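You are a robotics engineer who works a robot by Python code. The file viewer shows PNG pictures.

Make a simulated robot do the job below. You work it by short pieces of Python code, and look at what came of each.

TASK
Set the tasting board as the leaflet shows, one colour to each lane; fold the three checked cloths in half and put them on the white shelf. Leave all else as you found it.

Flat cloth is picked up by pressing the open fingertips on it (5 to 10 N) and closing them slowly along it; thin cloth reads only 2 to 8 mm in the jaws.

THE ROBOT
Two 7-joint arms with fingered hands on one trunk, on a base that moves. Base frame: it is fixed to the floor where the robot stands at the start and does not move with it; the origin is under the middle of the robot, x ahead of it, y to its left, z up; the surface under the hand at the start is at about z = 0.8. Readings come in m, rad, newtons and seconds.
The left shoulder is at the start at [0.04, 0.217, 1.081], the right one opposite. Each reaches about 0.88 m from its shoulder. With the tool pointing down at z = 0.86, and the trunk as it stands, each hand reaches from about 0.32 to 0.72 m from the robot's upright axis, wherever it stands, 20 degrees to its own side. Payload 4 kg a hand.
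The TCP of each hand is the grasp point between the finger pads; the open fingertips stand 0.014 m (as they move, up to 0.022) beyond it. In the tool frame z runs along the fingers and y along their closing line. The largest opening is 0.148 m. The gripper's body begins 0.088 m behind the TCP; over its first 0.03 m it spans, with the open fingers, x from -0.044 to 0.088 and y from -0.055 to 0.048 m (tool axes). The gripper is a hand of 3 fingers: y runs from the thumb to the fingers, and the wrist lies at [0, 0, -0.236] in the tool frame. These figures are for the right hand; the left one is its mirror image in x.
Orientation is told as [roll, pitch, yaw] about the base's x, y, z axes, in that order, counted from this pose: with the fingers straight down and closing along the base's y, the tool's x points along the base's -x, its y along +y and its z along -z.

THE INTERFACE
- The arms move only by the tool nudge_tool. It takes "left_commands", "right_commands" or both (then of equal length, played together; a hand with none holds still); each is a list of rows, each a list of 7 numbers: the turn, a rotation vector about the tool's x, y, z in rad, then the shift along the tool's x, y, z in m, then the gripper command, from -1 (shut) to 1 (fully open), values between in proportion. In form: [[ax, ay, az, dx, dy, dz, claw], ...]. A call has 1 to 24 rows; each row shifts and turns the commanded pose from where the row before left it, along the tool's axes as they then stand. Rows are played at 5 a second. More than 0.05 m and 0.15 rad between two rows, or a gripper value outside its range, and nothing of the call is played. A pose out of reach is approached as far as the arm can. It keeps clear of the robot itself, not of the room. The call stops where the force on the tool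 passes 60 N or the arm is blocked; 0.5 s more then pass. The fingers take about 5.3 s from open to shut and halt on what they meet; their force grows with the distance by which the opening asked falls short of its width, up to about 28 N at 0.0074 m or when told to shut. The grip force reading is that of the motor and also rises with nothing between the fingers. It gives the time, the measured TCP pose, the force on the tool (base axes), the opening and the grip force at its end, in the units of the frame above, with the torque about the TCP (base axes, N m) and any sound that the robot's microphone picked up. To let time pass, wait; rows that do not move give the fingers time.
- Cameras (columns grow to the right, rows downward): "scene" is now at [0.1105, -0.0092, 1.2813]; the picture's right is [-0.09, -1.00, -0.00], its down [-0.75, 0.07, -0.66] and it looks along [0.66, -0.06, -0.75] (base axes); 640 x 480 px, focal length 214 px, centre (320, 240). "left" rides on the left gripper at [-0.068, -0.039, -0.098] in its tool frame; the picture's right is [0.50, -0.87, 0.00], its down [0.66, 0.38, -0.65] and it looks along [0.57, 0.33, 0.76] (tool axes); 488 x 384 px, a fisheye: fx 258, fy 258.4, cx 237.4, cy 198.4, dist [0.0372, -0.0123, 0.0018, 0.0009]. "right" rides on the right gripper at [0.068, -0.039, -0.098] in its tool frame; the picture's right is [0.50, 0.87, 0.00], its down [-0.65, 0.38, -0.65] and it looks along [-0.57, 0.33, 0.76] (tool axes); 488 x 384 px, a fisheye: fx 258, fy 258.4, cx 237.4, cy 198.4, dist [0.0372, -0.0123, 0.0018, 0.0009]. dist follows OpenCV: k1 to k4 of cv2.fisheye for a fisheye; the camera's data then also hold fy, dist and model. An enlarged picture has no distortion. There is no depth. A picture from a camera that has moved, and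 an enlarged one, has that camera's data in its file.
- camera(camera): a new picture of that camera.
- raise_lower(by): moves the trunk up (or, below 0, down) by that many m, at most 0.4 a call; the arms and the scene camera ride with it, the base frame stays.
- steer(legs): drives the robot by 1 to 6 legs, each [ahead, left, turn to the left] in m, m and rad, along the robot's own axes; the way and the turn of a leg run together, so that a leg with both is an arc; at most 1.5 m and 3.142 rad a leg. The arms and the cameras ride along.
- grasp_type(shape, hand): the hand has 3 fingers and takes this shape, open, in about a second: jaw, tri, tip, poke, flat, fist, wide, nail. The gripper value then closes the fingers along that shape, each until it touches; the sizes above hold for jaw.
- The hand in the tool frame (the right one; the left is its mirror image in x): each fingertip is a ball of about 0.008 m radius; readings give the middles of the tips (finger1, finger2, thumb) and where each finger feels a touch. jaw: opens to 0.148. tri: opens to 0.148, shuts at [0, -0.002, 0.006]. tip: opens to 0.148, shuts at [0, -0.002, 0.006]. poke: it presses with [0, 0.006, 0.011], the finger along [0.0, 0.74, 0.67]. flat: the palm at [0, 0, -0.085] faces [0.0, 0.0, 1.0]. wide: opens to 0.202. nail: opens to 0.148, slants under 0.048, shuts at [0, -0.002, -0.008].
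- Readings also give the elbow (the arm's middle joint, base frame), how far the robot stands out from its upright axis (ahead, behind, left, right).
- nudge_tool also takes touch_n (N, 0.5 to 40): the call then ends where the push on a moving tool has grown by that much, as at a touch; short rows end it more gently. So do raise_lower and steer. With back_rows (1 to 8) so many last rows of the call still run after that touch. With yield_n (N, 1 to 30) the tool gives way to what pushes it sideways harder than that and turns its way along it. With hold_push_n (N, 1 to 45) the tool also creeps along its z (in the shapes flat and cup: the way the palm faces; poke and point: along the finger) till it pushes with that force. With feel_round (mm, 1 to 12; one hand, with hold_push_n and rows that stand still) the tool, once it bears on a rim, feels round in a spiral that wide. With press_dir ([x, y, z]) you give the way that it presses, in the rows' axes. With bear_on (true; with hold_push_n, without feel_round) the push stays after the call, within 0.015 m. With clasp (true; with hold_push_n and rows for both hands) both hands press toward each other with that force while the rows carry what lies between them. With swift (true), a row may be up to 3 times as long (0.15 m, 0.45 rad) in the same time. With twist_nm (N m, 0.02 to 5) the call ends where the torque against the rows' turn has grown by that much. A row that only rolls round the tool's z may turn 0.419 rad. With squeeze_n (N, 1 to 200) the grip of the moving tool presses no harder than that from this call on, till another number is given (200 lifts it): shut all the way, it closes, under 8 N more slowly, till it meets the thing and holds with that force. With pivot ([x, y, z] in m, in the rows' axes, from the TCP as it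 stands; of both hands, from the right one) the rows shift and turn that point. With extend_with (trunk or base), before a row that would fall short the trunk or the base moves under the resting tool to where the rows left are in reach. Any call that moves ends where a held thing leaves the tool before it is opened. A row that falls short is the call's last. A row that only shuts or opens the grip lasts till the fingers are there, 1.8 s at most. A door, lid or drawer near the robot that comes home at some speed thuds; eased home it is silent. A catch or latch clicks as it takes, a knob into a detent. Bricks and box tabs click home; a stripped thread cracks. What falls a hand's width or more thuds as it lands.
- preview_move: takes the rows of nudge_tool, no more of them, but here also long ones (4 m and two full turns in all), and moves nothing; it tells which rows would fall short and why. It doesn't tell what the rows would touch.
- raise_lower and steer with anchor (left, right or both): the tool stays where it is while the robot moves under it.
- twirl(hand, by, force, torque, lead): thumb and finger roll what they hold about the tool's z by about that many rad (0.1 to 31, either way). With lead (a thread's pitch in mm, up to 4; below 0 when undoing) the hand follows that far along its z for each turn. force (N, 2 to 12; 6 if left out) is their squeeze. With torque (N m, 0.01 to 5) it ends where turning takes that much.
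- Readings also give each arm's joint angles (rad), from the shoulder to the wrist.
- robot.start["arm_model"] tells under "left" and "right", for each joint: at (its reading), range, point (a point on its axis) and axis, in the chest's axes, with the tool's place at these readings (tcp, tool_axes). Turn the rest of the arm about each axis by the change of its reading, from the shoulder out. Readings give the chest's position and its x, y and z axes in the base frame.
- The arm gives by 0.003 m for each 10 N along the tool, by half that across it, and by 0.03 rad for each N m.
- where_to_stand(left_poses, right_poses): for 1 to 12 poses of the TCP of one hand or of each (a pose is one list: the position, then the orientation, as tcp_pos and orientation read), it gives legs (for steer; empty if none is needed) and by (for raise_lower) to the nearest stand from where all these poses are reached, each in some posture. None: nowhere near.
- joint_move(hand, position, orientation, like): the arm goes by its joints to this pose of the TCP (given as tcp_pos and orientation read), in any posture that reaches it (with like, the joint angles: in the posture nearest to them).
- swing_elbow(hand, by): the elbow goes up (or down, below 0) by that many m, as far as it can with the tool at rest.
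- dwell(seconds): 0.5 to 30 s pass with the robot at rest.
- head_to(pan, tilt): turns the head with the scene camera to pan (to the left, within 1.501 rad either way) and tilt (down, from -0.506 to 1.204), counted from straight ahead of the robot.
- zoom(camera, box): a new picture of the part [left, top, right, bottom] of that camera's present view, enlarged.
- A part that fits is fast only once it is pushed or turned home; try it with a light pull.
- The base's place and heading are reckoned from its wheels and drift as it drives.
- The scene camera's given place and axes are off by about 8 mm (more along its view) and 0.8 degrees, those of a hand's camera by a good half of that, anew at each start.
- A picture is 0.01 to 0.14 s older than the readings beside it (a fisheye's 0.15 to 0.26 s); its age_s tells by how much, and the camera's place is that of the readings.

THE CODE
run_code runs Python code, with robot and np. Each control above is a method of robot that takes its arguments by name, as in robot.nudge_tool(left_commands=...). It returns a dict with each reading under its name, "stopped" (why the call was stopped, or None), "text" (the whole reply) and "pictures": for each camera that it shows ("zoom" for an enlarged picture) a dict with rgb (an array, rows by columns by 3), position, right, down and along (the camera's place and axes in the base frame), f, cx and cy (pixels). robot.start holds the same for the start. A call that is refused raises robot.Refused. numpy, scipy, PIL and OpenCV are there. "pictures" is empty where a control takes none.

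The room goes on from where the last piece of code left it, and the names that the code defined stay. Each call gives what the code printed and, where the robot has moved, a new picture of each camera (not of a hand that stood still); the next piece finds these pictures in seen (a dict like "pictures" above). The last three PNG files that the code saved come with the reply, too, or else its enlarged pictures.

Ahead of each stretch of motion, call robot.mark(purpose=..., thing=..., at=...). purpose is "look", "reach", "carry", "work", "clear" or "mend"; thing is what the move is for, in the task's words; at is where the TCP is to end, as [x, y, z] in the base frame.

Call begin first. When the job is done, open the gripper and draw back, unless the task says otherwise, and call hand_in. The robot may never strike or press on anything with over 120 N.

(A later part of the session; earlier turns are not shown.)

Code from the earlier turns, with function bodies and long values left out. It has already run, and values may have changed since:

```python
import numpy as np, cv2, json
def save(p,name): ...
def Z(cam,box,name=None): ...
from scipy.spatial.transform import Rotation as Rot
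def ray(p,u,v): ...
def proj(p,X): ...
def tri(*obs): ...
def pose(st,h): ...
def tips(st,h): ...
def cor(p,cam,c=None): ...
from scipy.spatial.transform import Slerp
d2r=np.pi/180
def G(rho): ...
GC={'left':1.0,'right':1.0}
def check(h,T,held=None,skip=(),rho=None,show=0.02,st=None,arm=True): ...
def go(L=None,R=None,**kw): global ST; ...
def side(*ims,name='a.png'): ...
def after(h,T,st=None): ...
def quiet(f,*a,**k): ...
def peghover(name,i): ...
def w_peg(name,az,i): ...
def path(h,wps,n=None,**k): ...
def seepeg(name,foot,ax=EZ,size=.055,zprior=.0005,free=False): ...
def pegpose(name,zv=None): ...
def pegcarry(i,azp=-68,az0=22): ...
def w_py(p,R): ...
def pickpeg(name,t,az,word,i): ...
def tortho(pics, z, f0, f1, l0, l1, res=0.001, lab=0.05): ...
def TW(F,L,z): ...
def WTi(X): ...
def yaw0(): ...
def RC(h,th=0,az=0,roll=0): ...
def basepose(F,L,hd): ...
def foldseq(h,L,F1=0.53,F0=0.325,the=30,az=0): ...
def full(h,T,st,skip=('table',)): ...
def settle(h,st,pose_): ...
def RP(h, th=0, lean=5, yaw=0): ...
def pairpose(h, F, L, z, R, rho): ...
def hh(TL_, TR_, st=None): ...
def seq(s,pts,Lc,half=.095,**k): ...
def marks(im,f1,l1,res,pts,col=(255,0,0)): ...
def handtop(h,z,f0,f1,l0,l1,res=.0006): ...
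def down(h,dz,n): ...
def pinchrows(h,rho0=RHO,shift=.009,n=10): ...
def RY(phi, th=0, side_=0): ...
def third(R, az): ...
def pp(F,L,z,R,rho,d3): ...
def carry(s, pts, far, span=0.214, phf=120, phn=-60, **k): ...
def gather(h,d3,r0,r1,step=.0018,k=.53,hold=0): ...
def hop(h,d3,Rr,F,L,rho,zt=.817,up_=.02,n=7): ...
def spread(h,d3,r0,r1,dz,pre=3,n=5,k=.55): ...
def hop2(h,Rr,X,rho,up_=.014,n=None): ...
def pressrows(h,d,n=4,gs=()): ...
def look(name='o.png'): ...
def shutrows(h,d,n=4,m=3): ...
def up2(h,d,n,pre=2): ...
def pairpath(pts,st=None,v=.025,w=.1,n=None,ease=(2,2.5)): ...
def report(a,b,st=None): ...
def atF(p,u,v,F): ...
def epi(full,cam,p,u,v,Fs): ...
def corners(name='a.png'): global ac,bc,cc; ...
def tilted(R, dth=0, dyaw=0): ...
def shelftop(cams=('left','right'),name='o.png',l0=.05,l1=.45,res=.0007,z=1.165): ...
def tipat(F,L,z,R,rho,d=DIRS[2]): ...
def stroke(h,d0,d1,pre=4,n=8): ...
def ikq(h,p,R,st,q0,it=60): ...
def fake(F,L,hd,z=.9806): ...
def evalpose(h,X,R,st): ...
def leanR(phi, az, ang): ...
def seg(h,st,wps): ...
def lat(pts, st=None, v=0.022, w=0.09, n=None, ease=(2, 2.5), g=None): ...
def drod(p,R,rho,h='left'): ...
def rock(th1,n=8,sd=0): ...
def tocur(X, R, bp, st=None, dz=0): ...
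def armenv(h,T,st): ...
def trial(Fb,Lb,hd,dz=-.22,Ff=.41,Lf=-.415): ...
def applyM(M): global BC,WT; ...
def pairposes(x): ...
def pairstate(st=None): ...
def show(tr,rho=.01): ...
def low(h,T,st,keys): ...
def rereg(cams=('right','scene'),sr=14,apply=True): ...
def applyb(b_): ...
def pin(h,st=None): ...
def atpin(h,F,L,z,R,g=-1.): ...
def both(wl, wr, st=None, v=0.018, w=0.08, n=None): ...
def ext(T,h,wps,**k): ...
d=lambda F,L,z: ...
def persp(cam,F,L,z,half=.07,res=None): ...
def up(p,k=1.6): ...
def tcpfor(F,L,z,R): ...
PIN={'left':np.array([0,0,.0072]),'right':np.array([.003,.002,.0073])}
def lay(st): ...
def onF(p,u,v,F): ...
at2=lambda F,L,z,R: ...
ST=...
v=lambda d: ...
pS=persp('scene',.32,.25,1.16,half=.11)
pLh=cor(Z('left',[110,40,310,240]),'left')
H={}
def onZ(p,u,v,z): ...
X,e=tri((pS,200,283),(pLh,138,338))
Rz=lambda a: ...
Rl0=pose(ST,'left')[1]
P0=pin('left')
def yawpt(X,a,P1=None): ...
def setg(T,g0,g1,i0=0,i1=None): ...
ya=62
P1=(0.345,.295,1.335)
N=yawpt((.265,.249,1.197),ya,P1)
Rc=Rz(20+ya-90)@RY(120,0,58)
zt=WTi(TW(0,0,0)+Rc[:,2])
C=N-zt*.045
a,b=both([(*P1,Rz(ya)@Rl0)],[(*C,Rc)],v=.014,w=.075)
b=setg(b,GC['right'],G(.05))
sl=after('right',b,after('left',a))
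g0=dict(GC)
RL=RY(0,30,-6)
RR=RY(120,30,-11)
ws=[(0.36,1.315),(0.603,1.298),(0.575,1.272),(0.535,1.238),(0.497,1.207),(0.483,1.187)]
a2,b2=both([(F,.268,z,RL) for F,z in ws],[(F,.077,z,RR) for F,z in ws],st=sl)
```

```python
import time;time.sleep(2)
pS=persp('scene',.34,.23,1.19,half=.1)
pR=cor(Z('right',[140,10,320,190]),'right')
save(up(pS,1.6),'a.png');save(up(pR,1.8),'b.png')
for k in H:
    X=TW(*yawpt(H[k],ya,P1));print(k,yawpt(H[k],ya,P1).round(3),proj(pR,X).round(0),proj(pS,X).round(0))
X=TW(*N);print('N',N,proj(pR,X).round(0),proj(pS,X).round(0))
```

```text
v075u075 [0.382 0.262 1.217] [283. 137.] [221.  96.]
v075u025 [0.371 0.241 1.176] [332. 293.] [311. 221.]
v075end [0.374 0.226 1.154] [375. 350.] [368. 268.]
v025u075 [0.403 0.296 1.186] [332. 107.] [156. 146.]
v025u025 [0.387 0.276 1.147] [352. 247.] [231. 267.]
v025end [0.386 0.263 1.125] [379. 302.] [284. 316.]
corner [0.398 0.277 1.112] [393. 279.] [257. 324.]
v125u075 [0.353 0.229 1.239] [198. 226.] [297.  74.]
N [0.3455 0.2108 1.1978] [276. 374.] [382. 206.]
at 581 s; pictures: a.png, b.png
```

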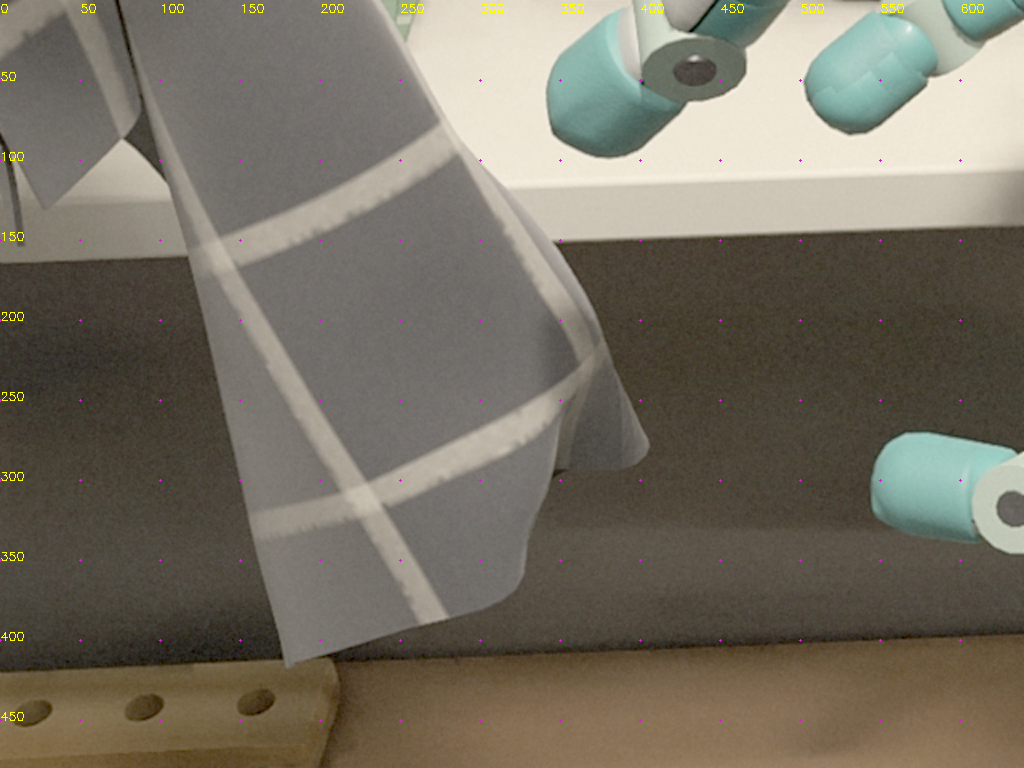

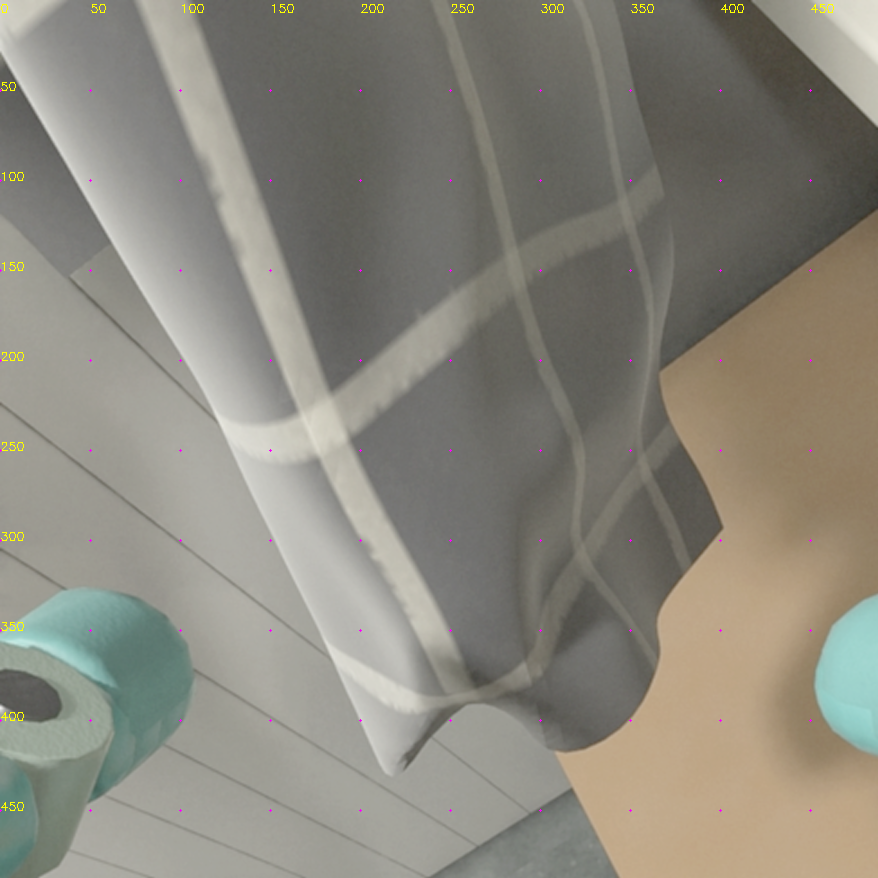

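```python
N=np.array([.341,.211,1.198]);uf=np.array([.17,.45,.87]);nn=np.array([.985,-.15,-.09]);zt=WTi(TW(0,0,0)+Rc[:,2]);print(zt)
def cen(rho,dep): return N+dep*zt+(.866*rho-.004)*uf-(rho/4-.001)*nn
def tp(X,R): return TW(*X)-R@PIN['right']
r0=.053
T=path('right',[(tp(cen(r0,-.015),Rc),Rc,G(r0)),(tp(cen(r0,.021),Rc),Rc,G(r0))],v=.012)
n1=len(T)
for rho in np.arange(r0-.0025,.0195,-.0025):
    T.append((tp(cen(rho,.021-.003*(r0-rho)/.033),Rc),Rc,G(rho)))
T+= [T[-1]]*1
Lh=[(*pose(ST,'left'),-1.0)]*len(T);report(Lh,T);print(n1,len(T),(T[-1][2]+1)/2*.074+.008)
assert hh(Lh,T)[0]>.012
robot.mark(purpose='reach',thing='dark checked cloth',at=[float(x) for x in T[-1][0]])
go(R=T)
print(pin('left'),pin('right'),np.round(WTi(tips(ST,'right')),3))
pS=persp('scene',.34,.23,1.19,half=.1)
pR=cor(Z('right',[150,70,340,260]),'right')
save(up(pS,1.6),'a.png');save(up(pR,1.8),'b.png')
```

```text
[ 0.118   0.8398 -0.5299]
24 rows; L j1 0.36 q4 1.57-1.57 err 0.000 [(0.1589, 'lwall', 'elbow'), (0.192, 'shelf', 'f1'), (0.237, 'leaflet', 'f1')] 
   R j4 0.39 q4 2.05-2.12 err 0.000 [(0.084, 'shelf', 'f0'), (0.108, 'leaflet', 'elbow'), (0.2227, 'rwall', 'elbow')] 
   hands (0.029, 'f1', 'cam', 9) max step [0.0, 0.0, 0.012, 0.001]
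11 25 0.02049999999999997
right err mm [-0.9  0.5  0.3] rot [0.003 0.002 0.002]
t 586.3 stopped None
  right [0.3654, 0.1794, 1.2045] [-0.949, 0.436, -3.107] F [1.6, 1.3, -1.5] w 0.022 gf 4.9 elb [0.254, -0.278, 1.262] q [1.71, 0.613, -1.321, 2.094, -1.745, 0.929, -0.543]
  > right joints allow a turn about the tool's z of: [3.665, -2.443]
  > stops so far: 1
[0.3452 0.2952 1.3349] [0.3404 0.2333 1.2011] [[0.349 0.229 1.204]
 [0.334 0.227 1.197]
 [0.334 0.237 1.213]]
at 588 s; pictures: scene, right, a.png, b.png
```

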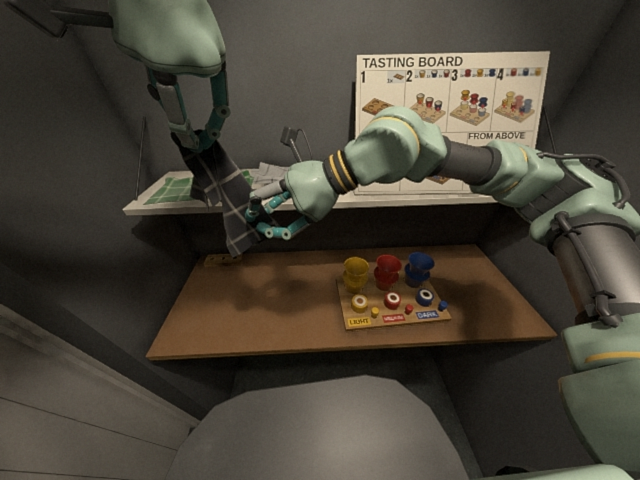

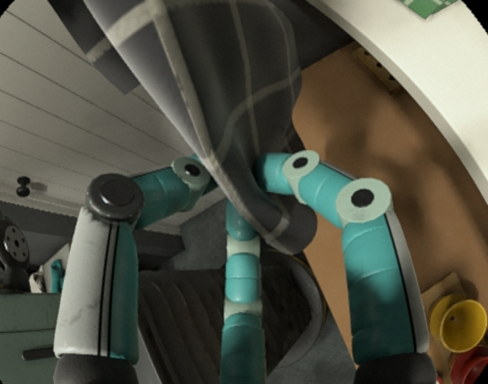

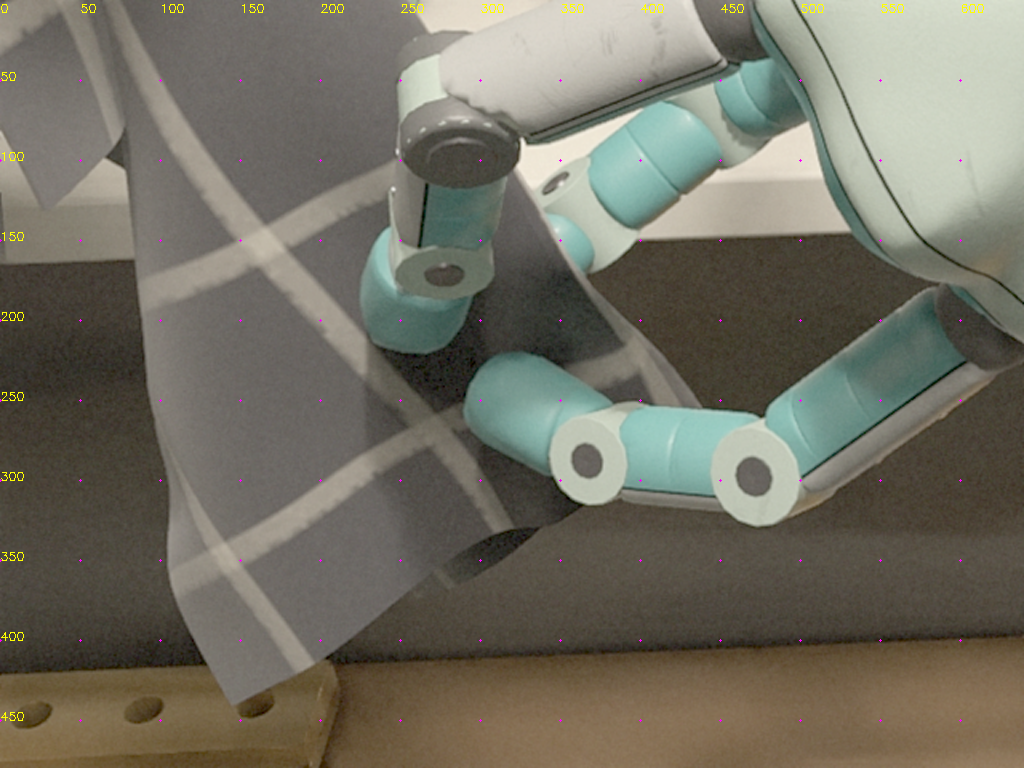

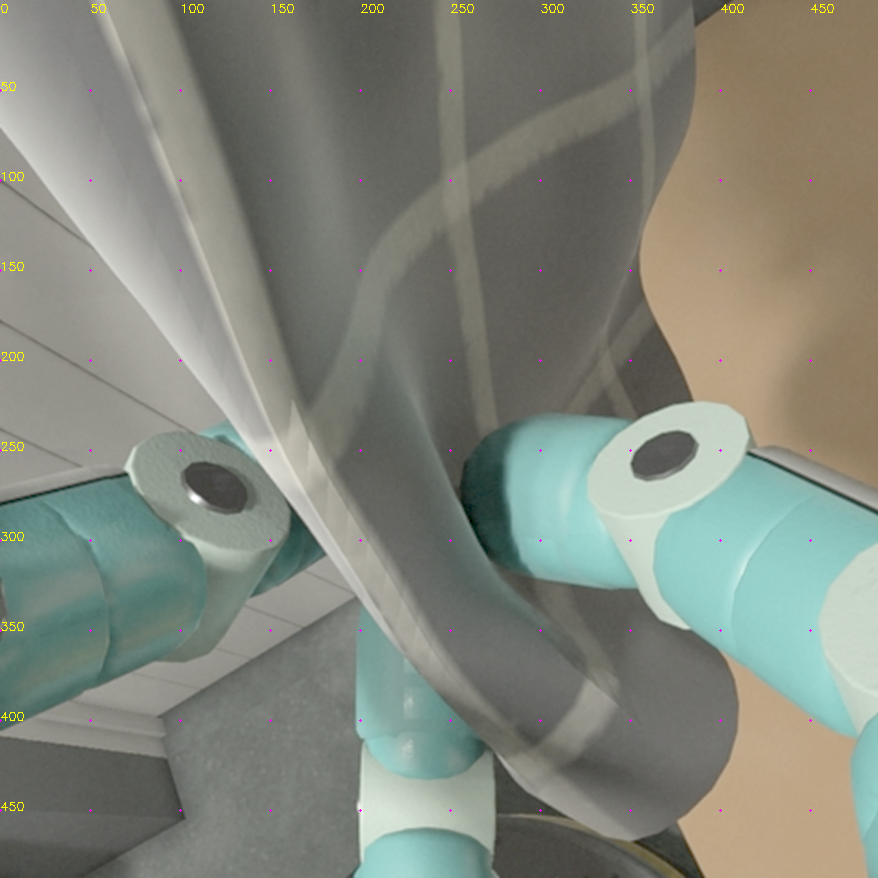

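```python
print(ST['right_fingertips'],ST.get('right_touch'),GC)
for k,uv in {'v175u025':(270,268),'v175u075':(163,153),'v175end':(313,332),'v225u025':(140,349),'v225end':(187,418),'corner':(146,441),'fold u025':(395,222),'rear stripe end':(275,362)}.items():
    print(k,[onF(pS,*uv,F).round(3).tolist() for F in (.33,.34,.35,.36)])
for k,uv in {'v075u075':(253,113),'v025u075':(355,47),'v025u025':(337,192),'v075 at tip':(270,235),'fold u075':(168,250),'fold u025':(285,425)}.items():
    print(k,[onF(pR,*uv,F).round(3).tolist() for F in (.34,.35,.36,.37,.38)])
print(WTi(pR['position']))
X,e=tri((pS,395,222),(pR,285,425));print('fold u025',WTi(X),e)
pLh=cor(Z('left',[110,40,310,240]),'left');save(up(pLh,1.8),'a.png')
q=persp('scene',.34,.27,1.22,half=.17);save(up(q,1.6),'b.png')
q=cor(Z('right',[60,0,340,280]),'right');save(up(q,1.8),'c.png')
```

```text
[[0.008, 0.0037, 0.0017], [-0.008, 0.0037, 0.0023], [-0.0003, -0.0133, 0.0028]] None {'left': -1.0, 'right': -0.662162162162163}
v175u025 [[0.33, 0.244, 1.188], [0.34, 0.247, 1.18], [0.35, 0.25, 1.173], [0.36, 0.254, 1.166]]
v175u075 [[0.33, 0.264, 1.228], [0.34, 0.268, 1.222], [0.35, 0.272, 1.216], [0.36, 0.276, 1.21]]
v175end [[0.33, 0.236, 1.163], [0.34, 0.239, 1.154], [0.35, 0.242, 1.146], [0.36, 0.245, 1.138]]
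v225u025 [[0.33, 0.289, 1.159], [0.34, 0.294, 1.15], [0.35, 0.299, 1.142], [0.36, 0.304, 1.134]]
v225end [[0.33, 0.283, 1.129], [0.34, 0.287, 1.12], [0.35, 0.292, 1.11], [0.36, 0.297, 1.101]]
corner [[0.33, 0.298, 1.119], [0.34, 0.303, 1.11], [0.35, 0.309, 1.1], [0.36, 0.314, 1.091]]
fold u025 [[0.33, 0.205, 1.202], [0.34, 0.207, 1.196], [0.35, 0.209, 1.189], [0.36, 0.211, 1.182]]
rear stripe end [[0.33, 0.25, 1.151], [0.34, 0.253, 1.143], [0.35, 0.257, 1.134], [0.36, 0.261, 1.125]]
v075u075 [[0.34, 0.545, 0.874], [0.35, 0.42, 1.023], [0.36, 0.295, 1.172], [0.37, 0.17, 1.32], [0.38, 0.046, 1.469]]
v025u075 [[0.34, 0.032, 1.489], [0.35, 0.081, 1.428], [0.36, 0.131, 1.368], [0.37, 0.181, 1.307], [0.38, 0.231, 1.247]]
v025u025 [[0.34, 3.808, -5.032], [0.35, 2.573, -2.873], [0.36, 1.337, -0.714], [0.37, 0.101, 1.445], [0.38, -1.134, 3.604]]
v075 at tip [[0.34, 0.288, 1.12], [0.35, 0.25, 1.185], [0.36, 0.213, 1.25], [0.37, 0.176, 1.315], [0.38, 0.139, 1.38]]
fold u075 [[0.34, 0.233, 1.229], [0.35, 0.215, 1.257], [0.36, 0.196, 1.285], [0.37, 0.177, 1.313], [0.38, 0.158, 1.34]]
fold u025 [[0.34, 0.201, 1.209], [0.35, 0.194, 1.244], [0.36, 0.186, 1.278], [0.37, 0.178, 1.313], [0.38, 0.17, 1.348]]
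[0.3694 0.1782 1.3109]
fold u025 [0.3367 0.205  1.1976] [0.001, 0.001]
at 588 s; pictures: a.png, b.png, c.png
```

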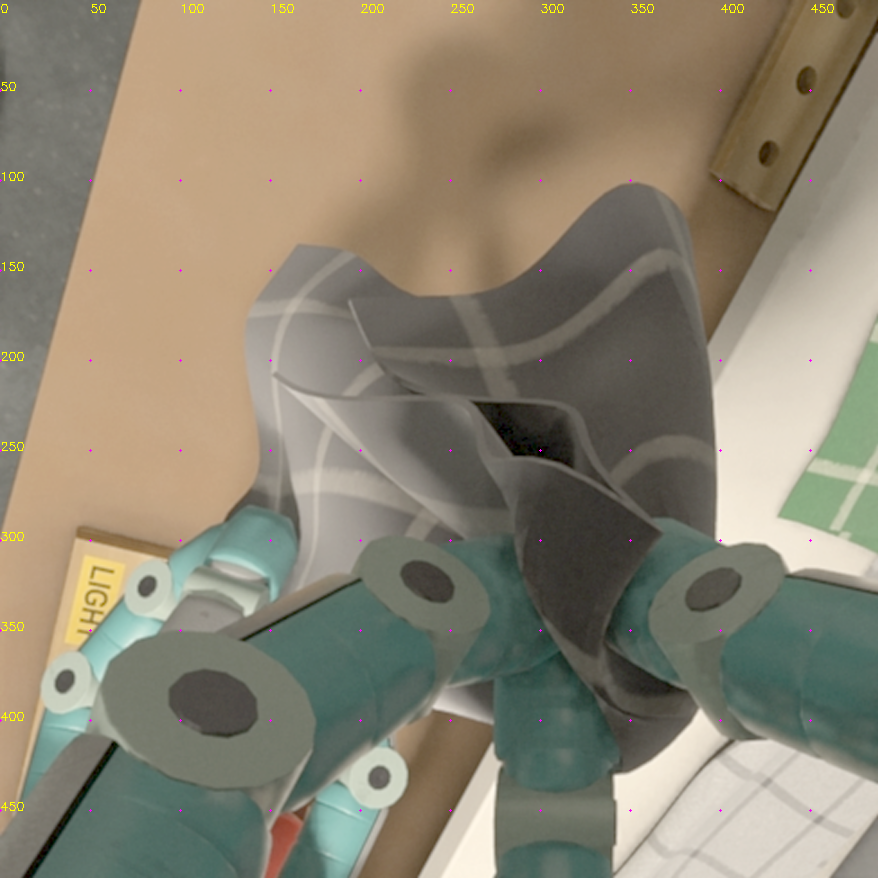

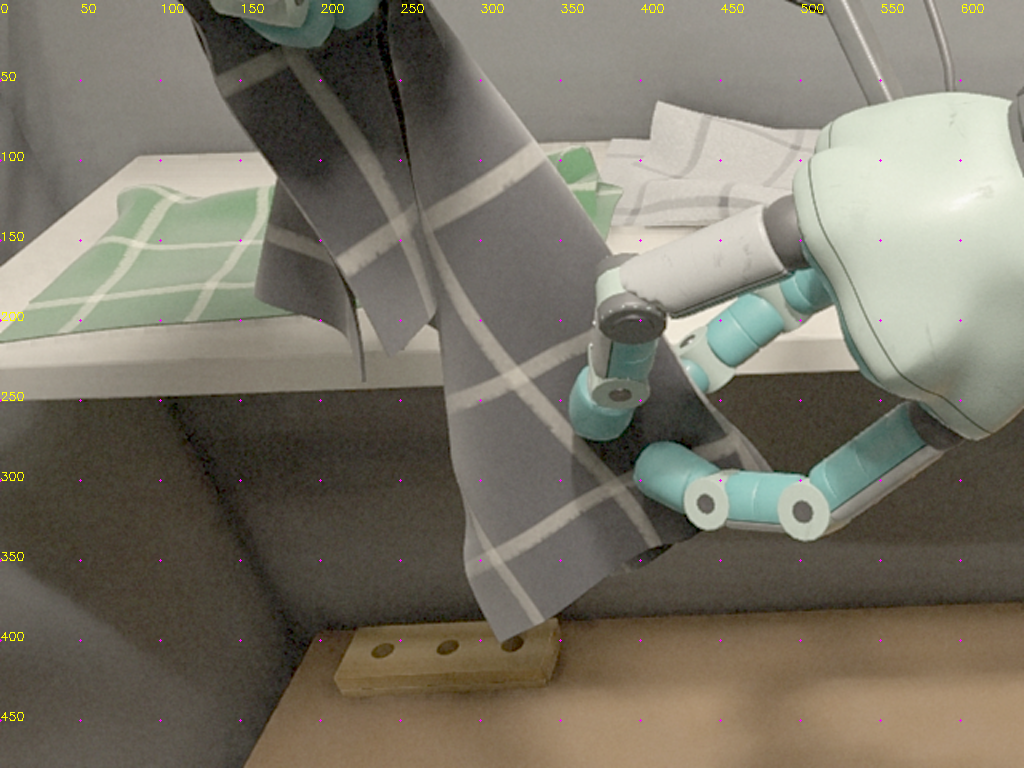

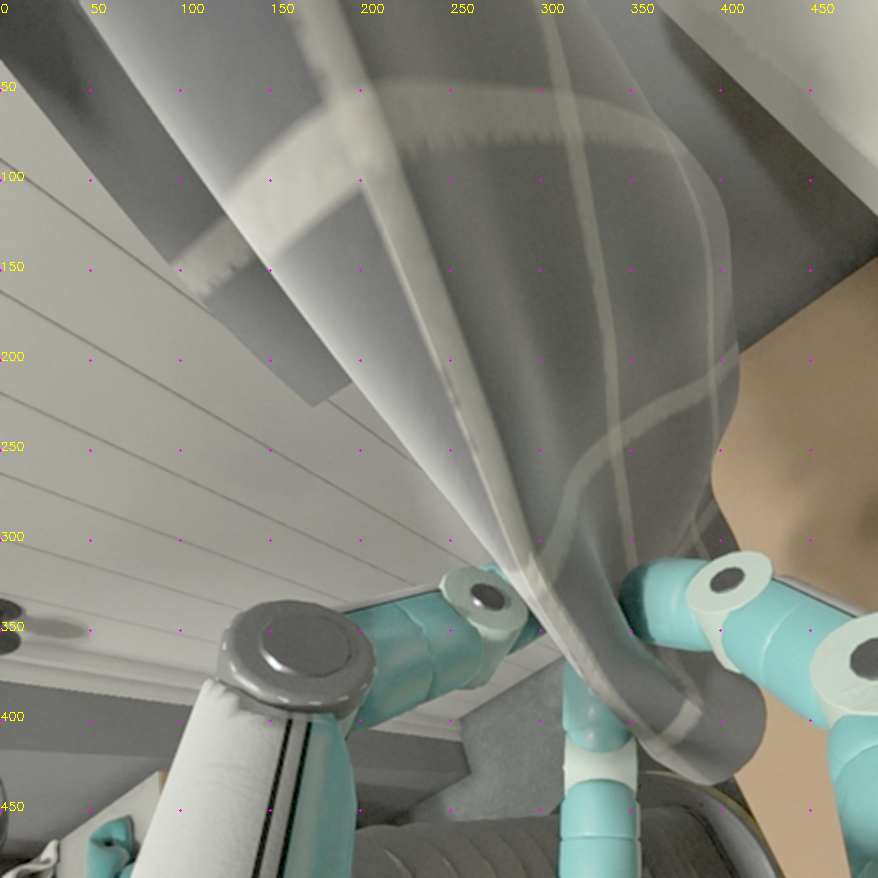

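```python
T=shutrows('right',(0,0,0),n=1,m=3)
robot.mark(purpose='reach',thing='dark checked cloth',at=[float(x) for x in T[-1][0]])
go(R=T,squeeze_n=9)
ft=np.array(ST['right_fingertips']);print(ft,ST.get('right_touch'))
pR=cor(Z('right',[150,70,340,260]),'right');save(up(pR,1.6),'a.png')
```

```text
right err mm [0.  0.  0.1] rot [0. 0. 0.]
t 588.8 stopped None
  right [0.3654, 0.1794, 1.2046] [-0.949, 0.436, -3.107] F [1.6, 1.5, -1.2] w 0.0126 gf 9.0 elb [0.254, -0.278, 1.262] q [1.71, 0.613, -1.321, 2.094, -1.745, 0.929, -0.543]
  > left_mean force: [-0.09, 0.51, -0.52]
  > right_mean force: [1.56, 1.41, -1.15]
  > right joints allow a turn about the tool's z of: [3.665, -2.443]
  > stops so far: 1
[[ 0.0079  0.004   0.0038]
 [-0.0079  0.0041  0.0048]
 [ 0.     -0.0106  0.0048]] None
at 589 s; pictures: scene, a.png
```

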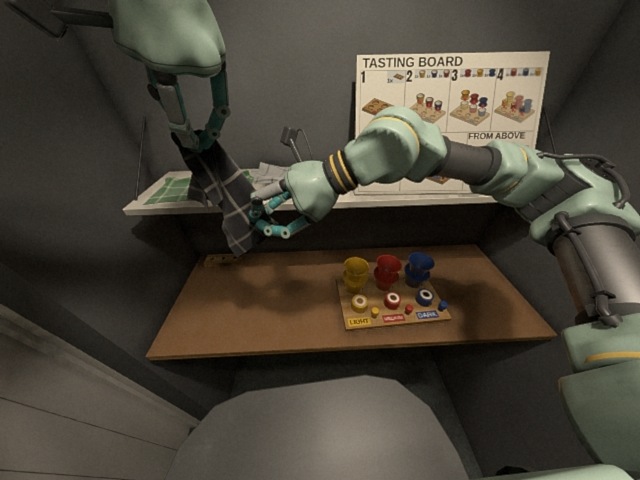

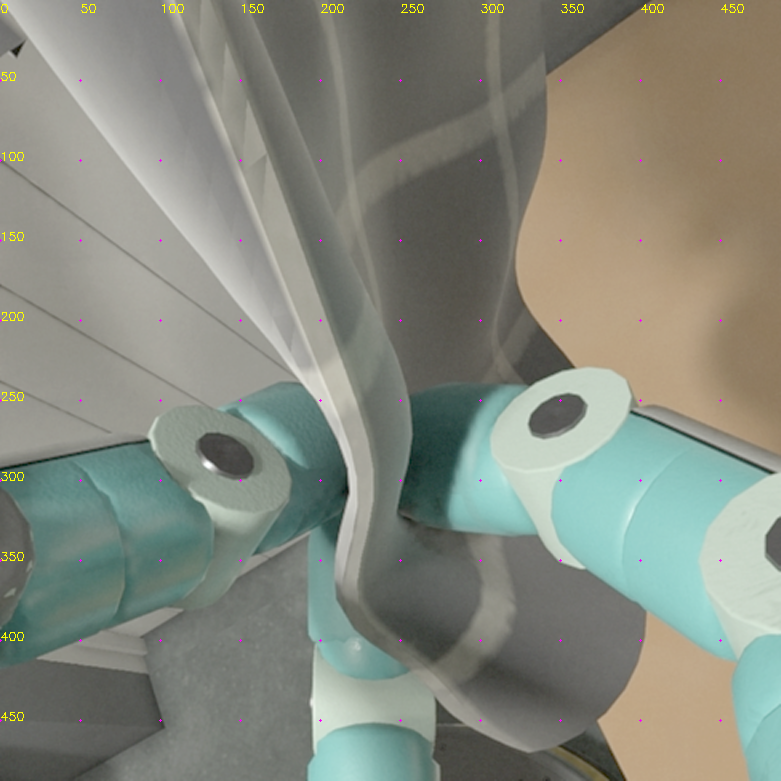

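```python
PIN['right']=np.array([0,.002,.0045])
print(pin('left'),pin('right'))
RL=RY(0,24,-6);RR=RY(120,24,-6)
Rl1=pose(ST,'left')[1];Rr1=pose(ST,'right')[1]
mid=lambda A,B,f:Slerp([0,1],Rot.from_matrix([A,B]))([f]).as_matrix()[0]
wl=[(0.352,.283,1.328,mid(Rl1,RL,.55)),(0.37,.266,1.32,RL)]
wr=[(0.352,.145,1.245,mid(Rr1,RR,.5)),(0.37,.097,1.313,RR)]
a,b=both(wl,wr,v=.012,w=.07);report(a,b)
dist=[round(float(np.linalg.norm((x[0]+x[1]@PIN['left'])-(y[0]+y[1]@PIN['right']))),3) for x,y in zip(a,b)];print(dist)
assert hh(a,b)[0]>.012 and max(dist)<.173
robot.mark(purpose='work',thing='dark checked cloth',at=[float(x) for x in b[-1][0]])
go(L=a,R=b)
time.sleep(2)
q=persp('scene',.37,.18,1.26,half=.17);save(up(q,1.6),'a.png')
look('b.png')
```

```text
[0.3452 0.2952 1.3349] [0.3411 0.2306 1.2008]
19 rows; L j1 0.36 q4 1.57-1.73 err 0.000 [(0.1034, 'lwall', 'elbow'), (0.1721, 'shelf', 'f2'), (0.2375, 'leaflet', 'f1')] 
   R j4 0.42 q4 1.64-2.09 err 0.000 [(0.0849, 'shelf', 'f0'), (0.104, 'leaflet', 'f0'), (0.2683, 'rwall', 'elbow')] 
   hands (0.049, 'f1', 'cam', 5) max step [0.003, 0.07, 0.012, 0.07]
[0.149, 0.149, 0.15, 0.151, 0.153, 0.154, 0.156, 0.157, 0.159, 0.16, 0.162, 0.163, 0.164, 0.165, 0.166, 0.167, 0.168, 0.169, 0.169, 0.169]
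left err mm [ 0.1 -0.5  0.1] rot [-0.005  0.003  0.004]
right err mm [-0.3  1.1  0.2] rot [ 0.003 -0.004 -0.001]
t 594.2 stopped None
  left [0.3924, 0.2146, 1.3234] [-0.419, 0.101, 1.409] F [0.0, 0.8, 0.1] w 0.0036 gf 9.2 elb [0.194, 0.501, 1.466] q [2.463, 0.522, -1.723, 1.712, -1.649, 1.785, 0.55]
  right [0.3767, 0.0494, 1.3167] [0.304, 0.314, -2.717] F [0.4, 0.9, -0.3] w 0.0126 gf 8.9 elb [0.161, -0.166, 1.498] q [2.525, 0.297, -1.808, 1.644, -1.742, 1.957, -1.401]
  > left joints allow a turn about the tool's z of: [3.491, -2.443]
  > right joints allow a turn about the tool's z of: [4.887, -1.571]
  > stops so far: 1
left [[0.3648, 0.2701, 1.3167], [0.3638, 0.2592, 1.3169], [0.378, 0.2667, 1.3245]] None [[-0.0047, 0.0003, 0.0067], [0.0062, 0.0012, 0.0073], [-0.0011, -0.0149, 0.0053]]
right [[0.3766, 0.1003, 1.3168], [0.3631, 0.0931, 1.3117], [0.3645, 0.1089, 1.3093]] None [[0.0079, 0.004, 0.0038], [-0.0082, 0.0032, 0.0037], [0.0, -0.0106, 0.0048]]
at 594 s; pictures: scene, right, left, a.png, b.png
```

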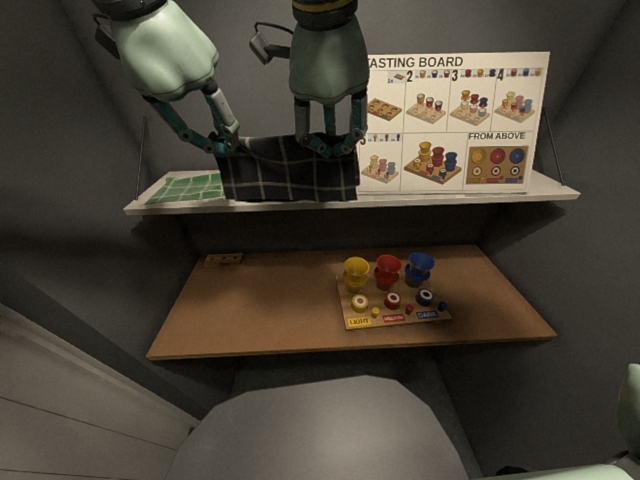

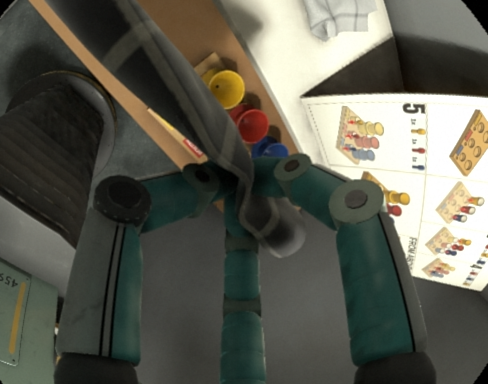

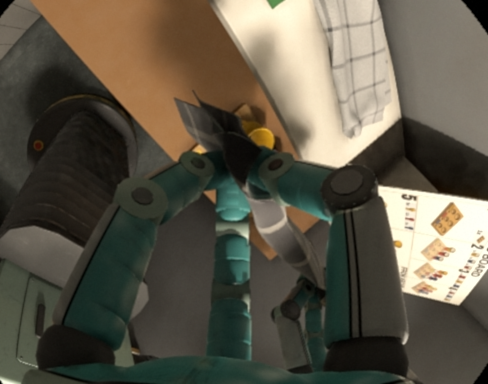

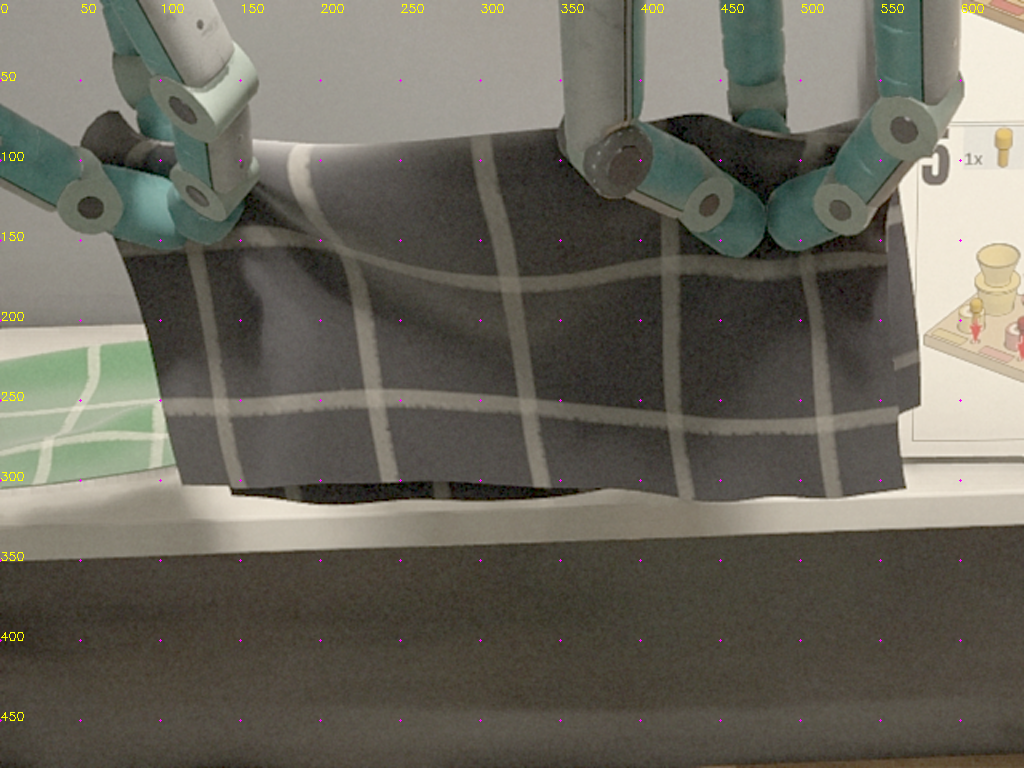

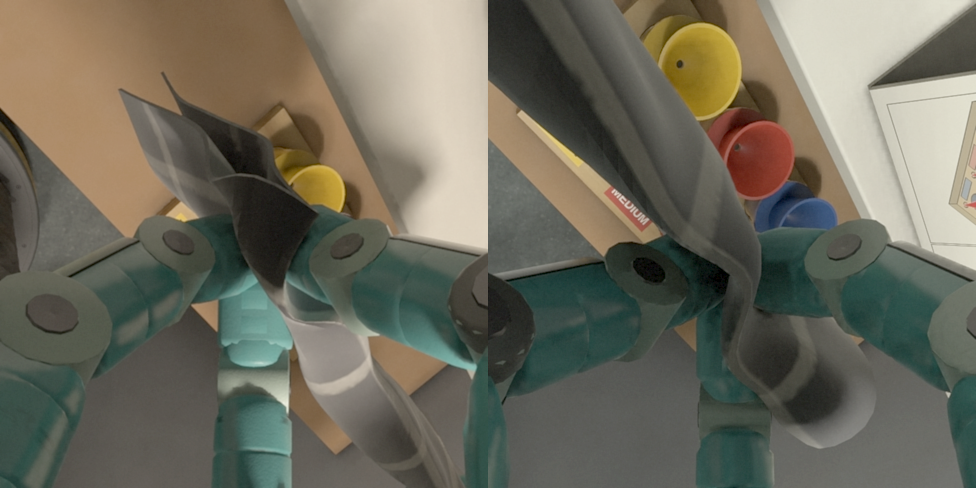

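```python
ql=cor(Z('left',[130,70,330,270]),'left')
for k,(s_,l_) in {'frontL':((114,303),(120,90)),'rearL':((144,309),(163,73))}.items():
    X,e=tri((q,*s_),(ql,*l_));print(k,WTi(X),e)
for k,uv in {'frontR':(566,305),'rearR':(575,253),'front mid':(338,304),'rear mid':(205,315)}.items():
    print(k,[onF(q,*uv,F).round(3).tolist() for F in (.36,.375,.39,.405,.42,.435)])
pl=cor(robot.camera(camera='left')['pictures']['left'],'left');pr=cor(robot.camera(camera='right')['pictures']['right'],'right')
side(tortho([pl],1.168,0.44,0.70,0.0,0.36,res=.0005,lab=.02),tortho([pr],1.168,0.44,0.70,0.0,0.36,res=.0005,lab=.02),name='a.png')
```

```text
frontL [0.3716 0.292  1.2282] [0.0007, 0.0007]
rearL [0.3879 0.2838 1.2151] [0.0008, 0.0008]
frontR [[0.36, 0.053, 1.223], [0.375, 0.049, 1.215], [0.39, 0.045, 1.206], [0.405, 0.042, 1.198], [0.42, 0.038, 1.189], [0.435, 0.034, 1.181]]
rearR [[0.36, 0.051, 1.253], [0.375, 0.047, 1.246], [0.39, 0.044, 1.239], [0.405, 0.04, 1.231], [0.42, 0.036, 1.224], [0.435, 0.033, 1.217]]
front mid [[0.36, 0.173, 1.229], [0.375, 0.175, 1.221], [0.39, 0.177, 1.212], [0.405, 0.178, 1.204], [0.42, 0.18, 1.196], [0.435, 0.181, 1.187]]
rear mid [[0.36, 0.243, 1.225], [0.375, 0.248, 1.217], [0.39, 0.252, 1.208], [0.405, 0.257, 1.2], [0.42, 0.262, 1.191], [0.435, 0.266, 1.183]]
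at 594 s; pictures: a.png
```

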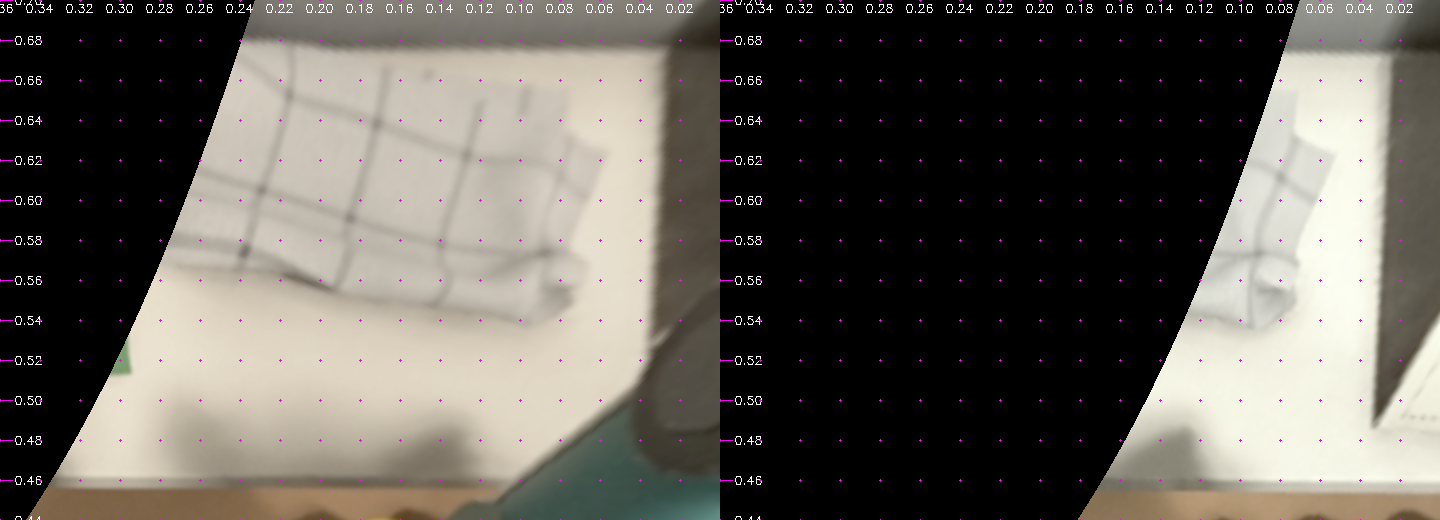

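```python
ws=[(0.46,1.316,26),(0.57,1.306,28),(0.612,1.288,28),(0.592,1.262,30),(0.56,1.236,34),(0.525,1.209,38),(0.499,1.188,42)]
wl=[(F,.269,z+.001,RY(0,t,-6)) for F,z,t in ws];wr=[(F,.095,z,RY(120,t,-7)) for F,z,t in ws]
a1,b1=both(wl[:3],wr[:3],v=.018,w=.07);report(a1,b1)
sl=after('right',b1,after('left',a1))
a2,b2=both(wl[3:],wr[3:],st=sl,v=.011,w=.07);report(a2,b2,sl)
a=a1+a2[1:];b=b1+b2[1:];print(len(a1),len(a2),quiet(check,'right',b)['leaflet'])
assert hh(a,b)[0]>.012 and quiet(check,'right',b)['leaflet'][0]>.01
robot.mark(purpose='carry',thing='dark checked cloth',at=[float(x) for x in b[-1][0]])
go(L=a1,R=b1)
print(pin('left'),pin('right'))
q=persp('scene',.6,.18,1.22,half=.17);save(up(q,1.6),'a.png')
```

```text
16 rows; L j2 0.49 q4 0.60-1.71 err 0.000 [(0.0416, 'wall', 'f2'), (0.0945, 'lwall', 'elbow'), (0.1082, 'shelf', 'f0')] 
   R j2 0.33 q4 0.48-1.64 err 0.000 [(0.0311, 'leaflet', 'f1'), (0.0343, 'wall', 'f0'), (0.1075, 'shelf', 'f2')] 
   hands (0.051, 'palm', 'cam', 0) max step [0.018, 0.007, 0.018, 0.007]
16 rows; L j2 0.49 q4 0.60-1.89 err 0.000 [(0.0052, 'shelf', 'f0'), (0.0416, 'wall', 'f2'), (0.0429, 'lwall', 'elbow')] 
   R j2 0.33 q4 0.48-1.80 err 0.000 [(0.0058, 'shelf', 'f2'), (0.0312, 'leaflet', 'f1'), (0.0343, 'wall', 'f0')] 
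   hands (0.055, 'palm', 'cam', 0) max step [0.011, 0.023, 0.011, 0.023]
17 17 (0.0352, 'f1', 10)
left err mm [-0.  -0.3  0.2] rot [ 0.004  0.    -0.002]
right err mm [2.4 0.5 1.1] rot [-0.001 -0.001  0.001]
t 598.5 stopped None
  left [0.6326, 0.188, 1.2919] [-0.49, 0.089, 1.396] F [0.4, 0.7, 0.1] w 0.0036 gf 9.1 elb [0.289, 0.347, 1.399] q [2.135, 0.098, -1.848, 0.627, -1.7, 1.695, -0.091]
  right [0.6191, 0.0171, 1.2924] [0.36, 0.361, -2.705] F [0.7, 1.4, -0.4] w 0.0126 gf 9.2 elb [0.264, -0.037, 1.4] q [2.159, -0.079, -2.046, 0.471, -1.815, 1.85, -2.108]
  > left joints allow a turn about the tool's z of: [2.793, -3.142]
  > right joints allow a turn about the tool's z of: [5.061, -0.873]
  > stops so far: 1
[0.612  0.2687 1.2892] [0.6144 0.0958 1.2891]
at 599 s; pictures: scene, right, left, a.png
```

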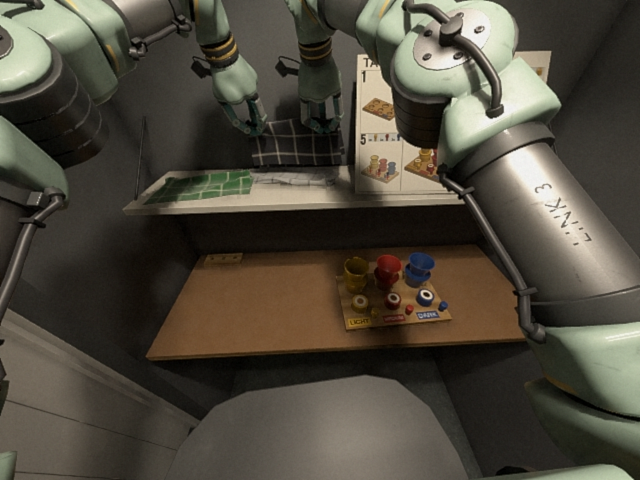

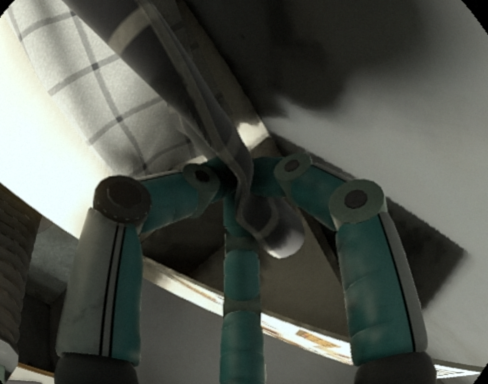

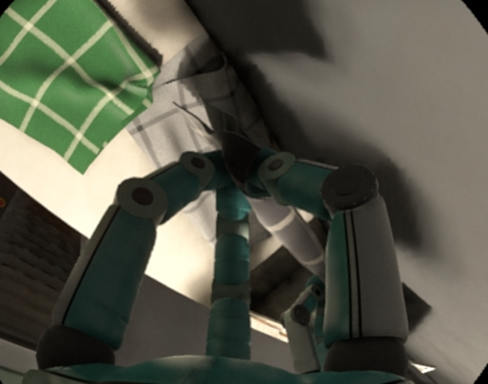

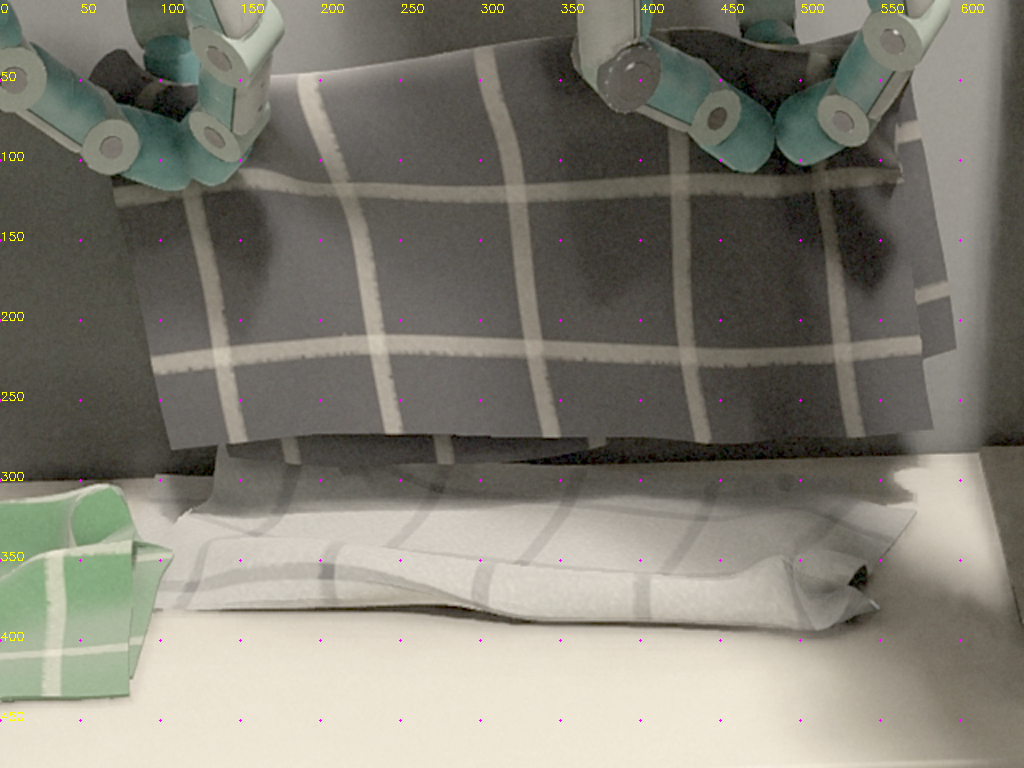

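```python
wl=[(F,.268,z+.001,RY(0,t,-6)) for F,z,t in ws];wr=[(F,.095,z,RY(120,t,-7)) for F,z,t in ws]
a2,b2=both(wl[3:],wr[3:],v=.010,w=.07);report(a2,b2)
assert hh(a2,b2)[0]>.012
robot.mark(purpose='carry',thing='dark checked cloth',at=[float(x) for x in b2[-1][0]])
go(L=a2,R=b2)
print(pin('left'),pin('right'))
q=persp('scene',.53,.17,1.18,half=.17);save(up(q,1.6),'a.png')
pl=cor(robot.camera(camera='left')['pictures']['left'],'left');pr=cor(robot.camera(camera='right')['pictures']['right'],'right')
side(tortho([pl],1.172,0.44,0.70,0.0,0.36,res=.0005,lab=.02),tortho([pr],1.172,0.44,0.70,0.0,0.36,res=.0005,lab=.02),name='b.png')
```

```text
18 rows; L j2 0.49 q4 0.61-1.89 err 0.000 [(0.0052, 'shelf', 'f0'), (0.0411, 'lwall', 'elbow'), (0.0415, 'wall', 'f2')] 
   R j2 0.32 q4 0.46-1.81 err 0.000 [(0.0058, 'shelf', 'f2'), (0.0311, 'leaflet', 'f1'), (0.032, 'wall', 'f0')] 
   hands (0.054, 'palm', 'cam', 0) max step [0.01, 0.02, 0.01, 0.02]
left err mm [-0.5 -0.7  0.8] rot [ 0.001 -0.     0.002]
right err mm [-2.2 -2.4 -0.8] rot [-0.001  0.003 -0.001]
t 603.5 stopped None
  left [0.5194, 0.2006, 1.1904] [-0.736, 0.077, 1.379] F [0.3, 1.0, -0.1] w 0.0036 gf 9.2 elb [0.26, 0.504, 1.386] q [2.161, 0.538, -1.862, 1.892, -2.154, 1.319, 0.976]
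  right [0.5016, 0.0282, 1.1897] [0.51, 0.56, -2.639] F [1.1, 1.8, -0.6] w 0.0126 gf 8.9 elb [0.2301, -0.171, 1.431] q [2.267, 0.295, -1.995, 1.819, -2.187, 1.588, -0.951]
  > left joints allow a turn about the tool's z of: [4.189, -2.618]
  > right joints allow a turn about the tool's z of: [4.363, -2.269]
  > stops so far: 1
[0.4986 0.2673 1.1898] [0.4971 0.0923 1.1872]
at 604 s; pictures: scene, right, left, a.png, b.png
```

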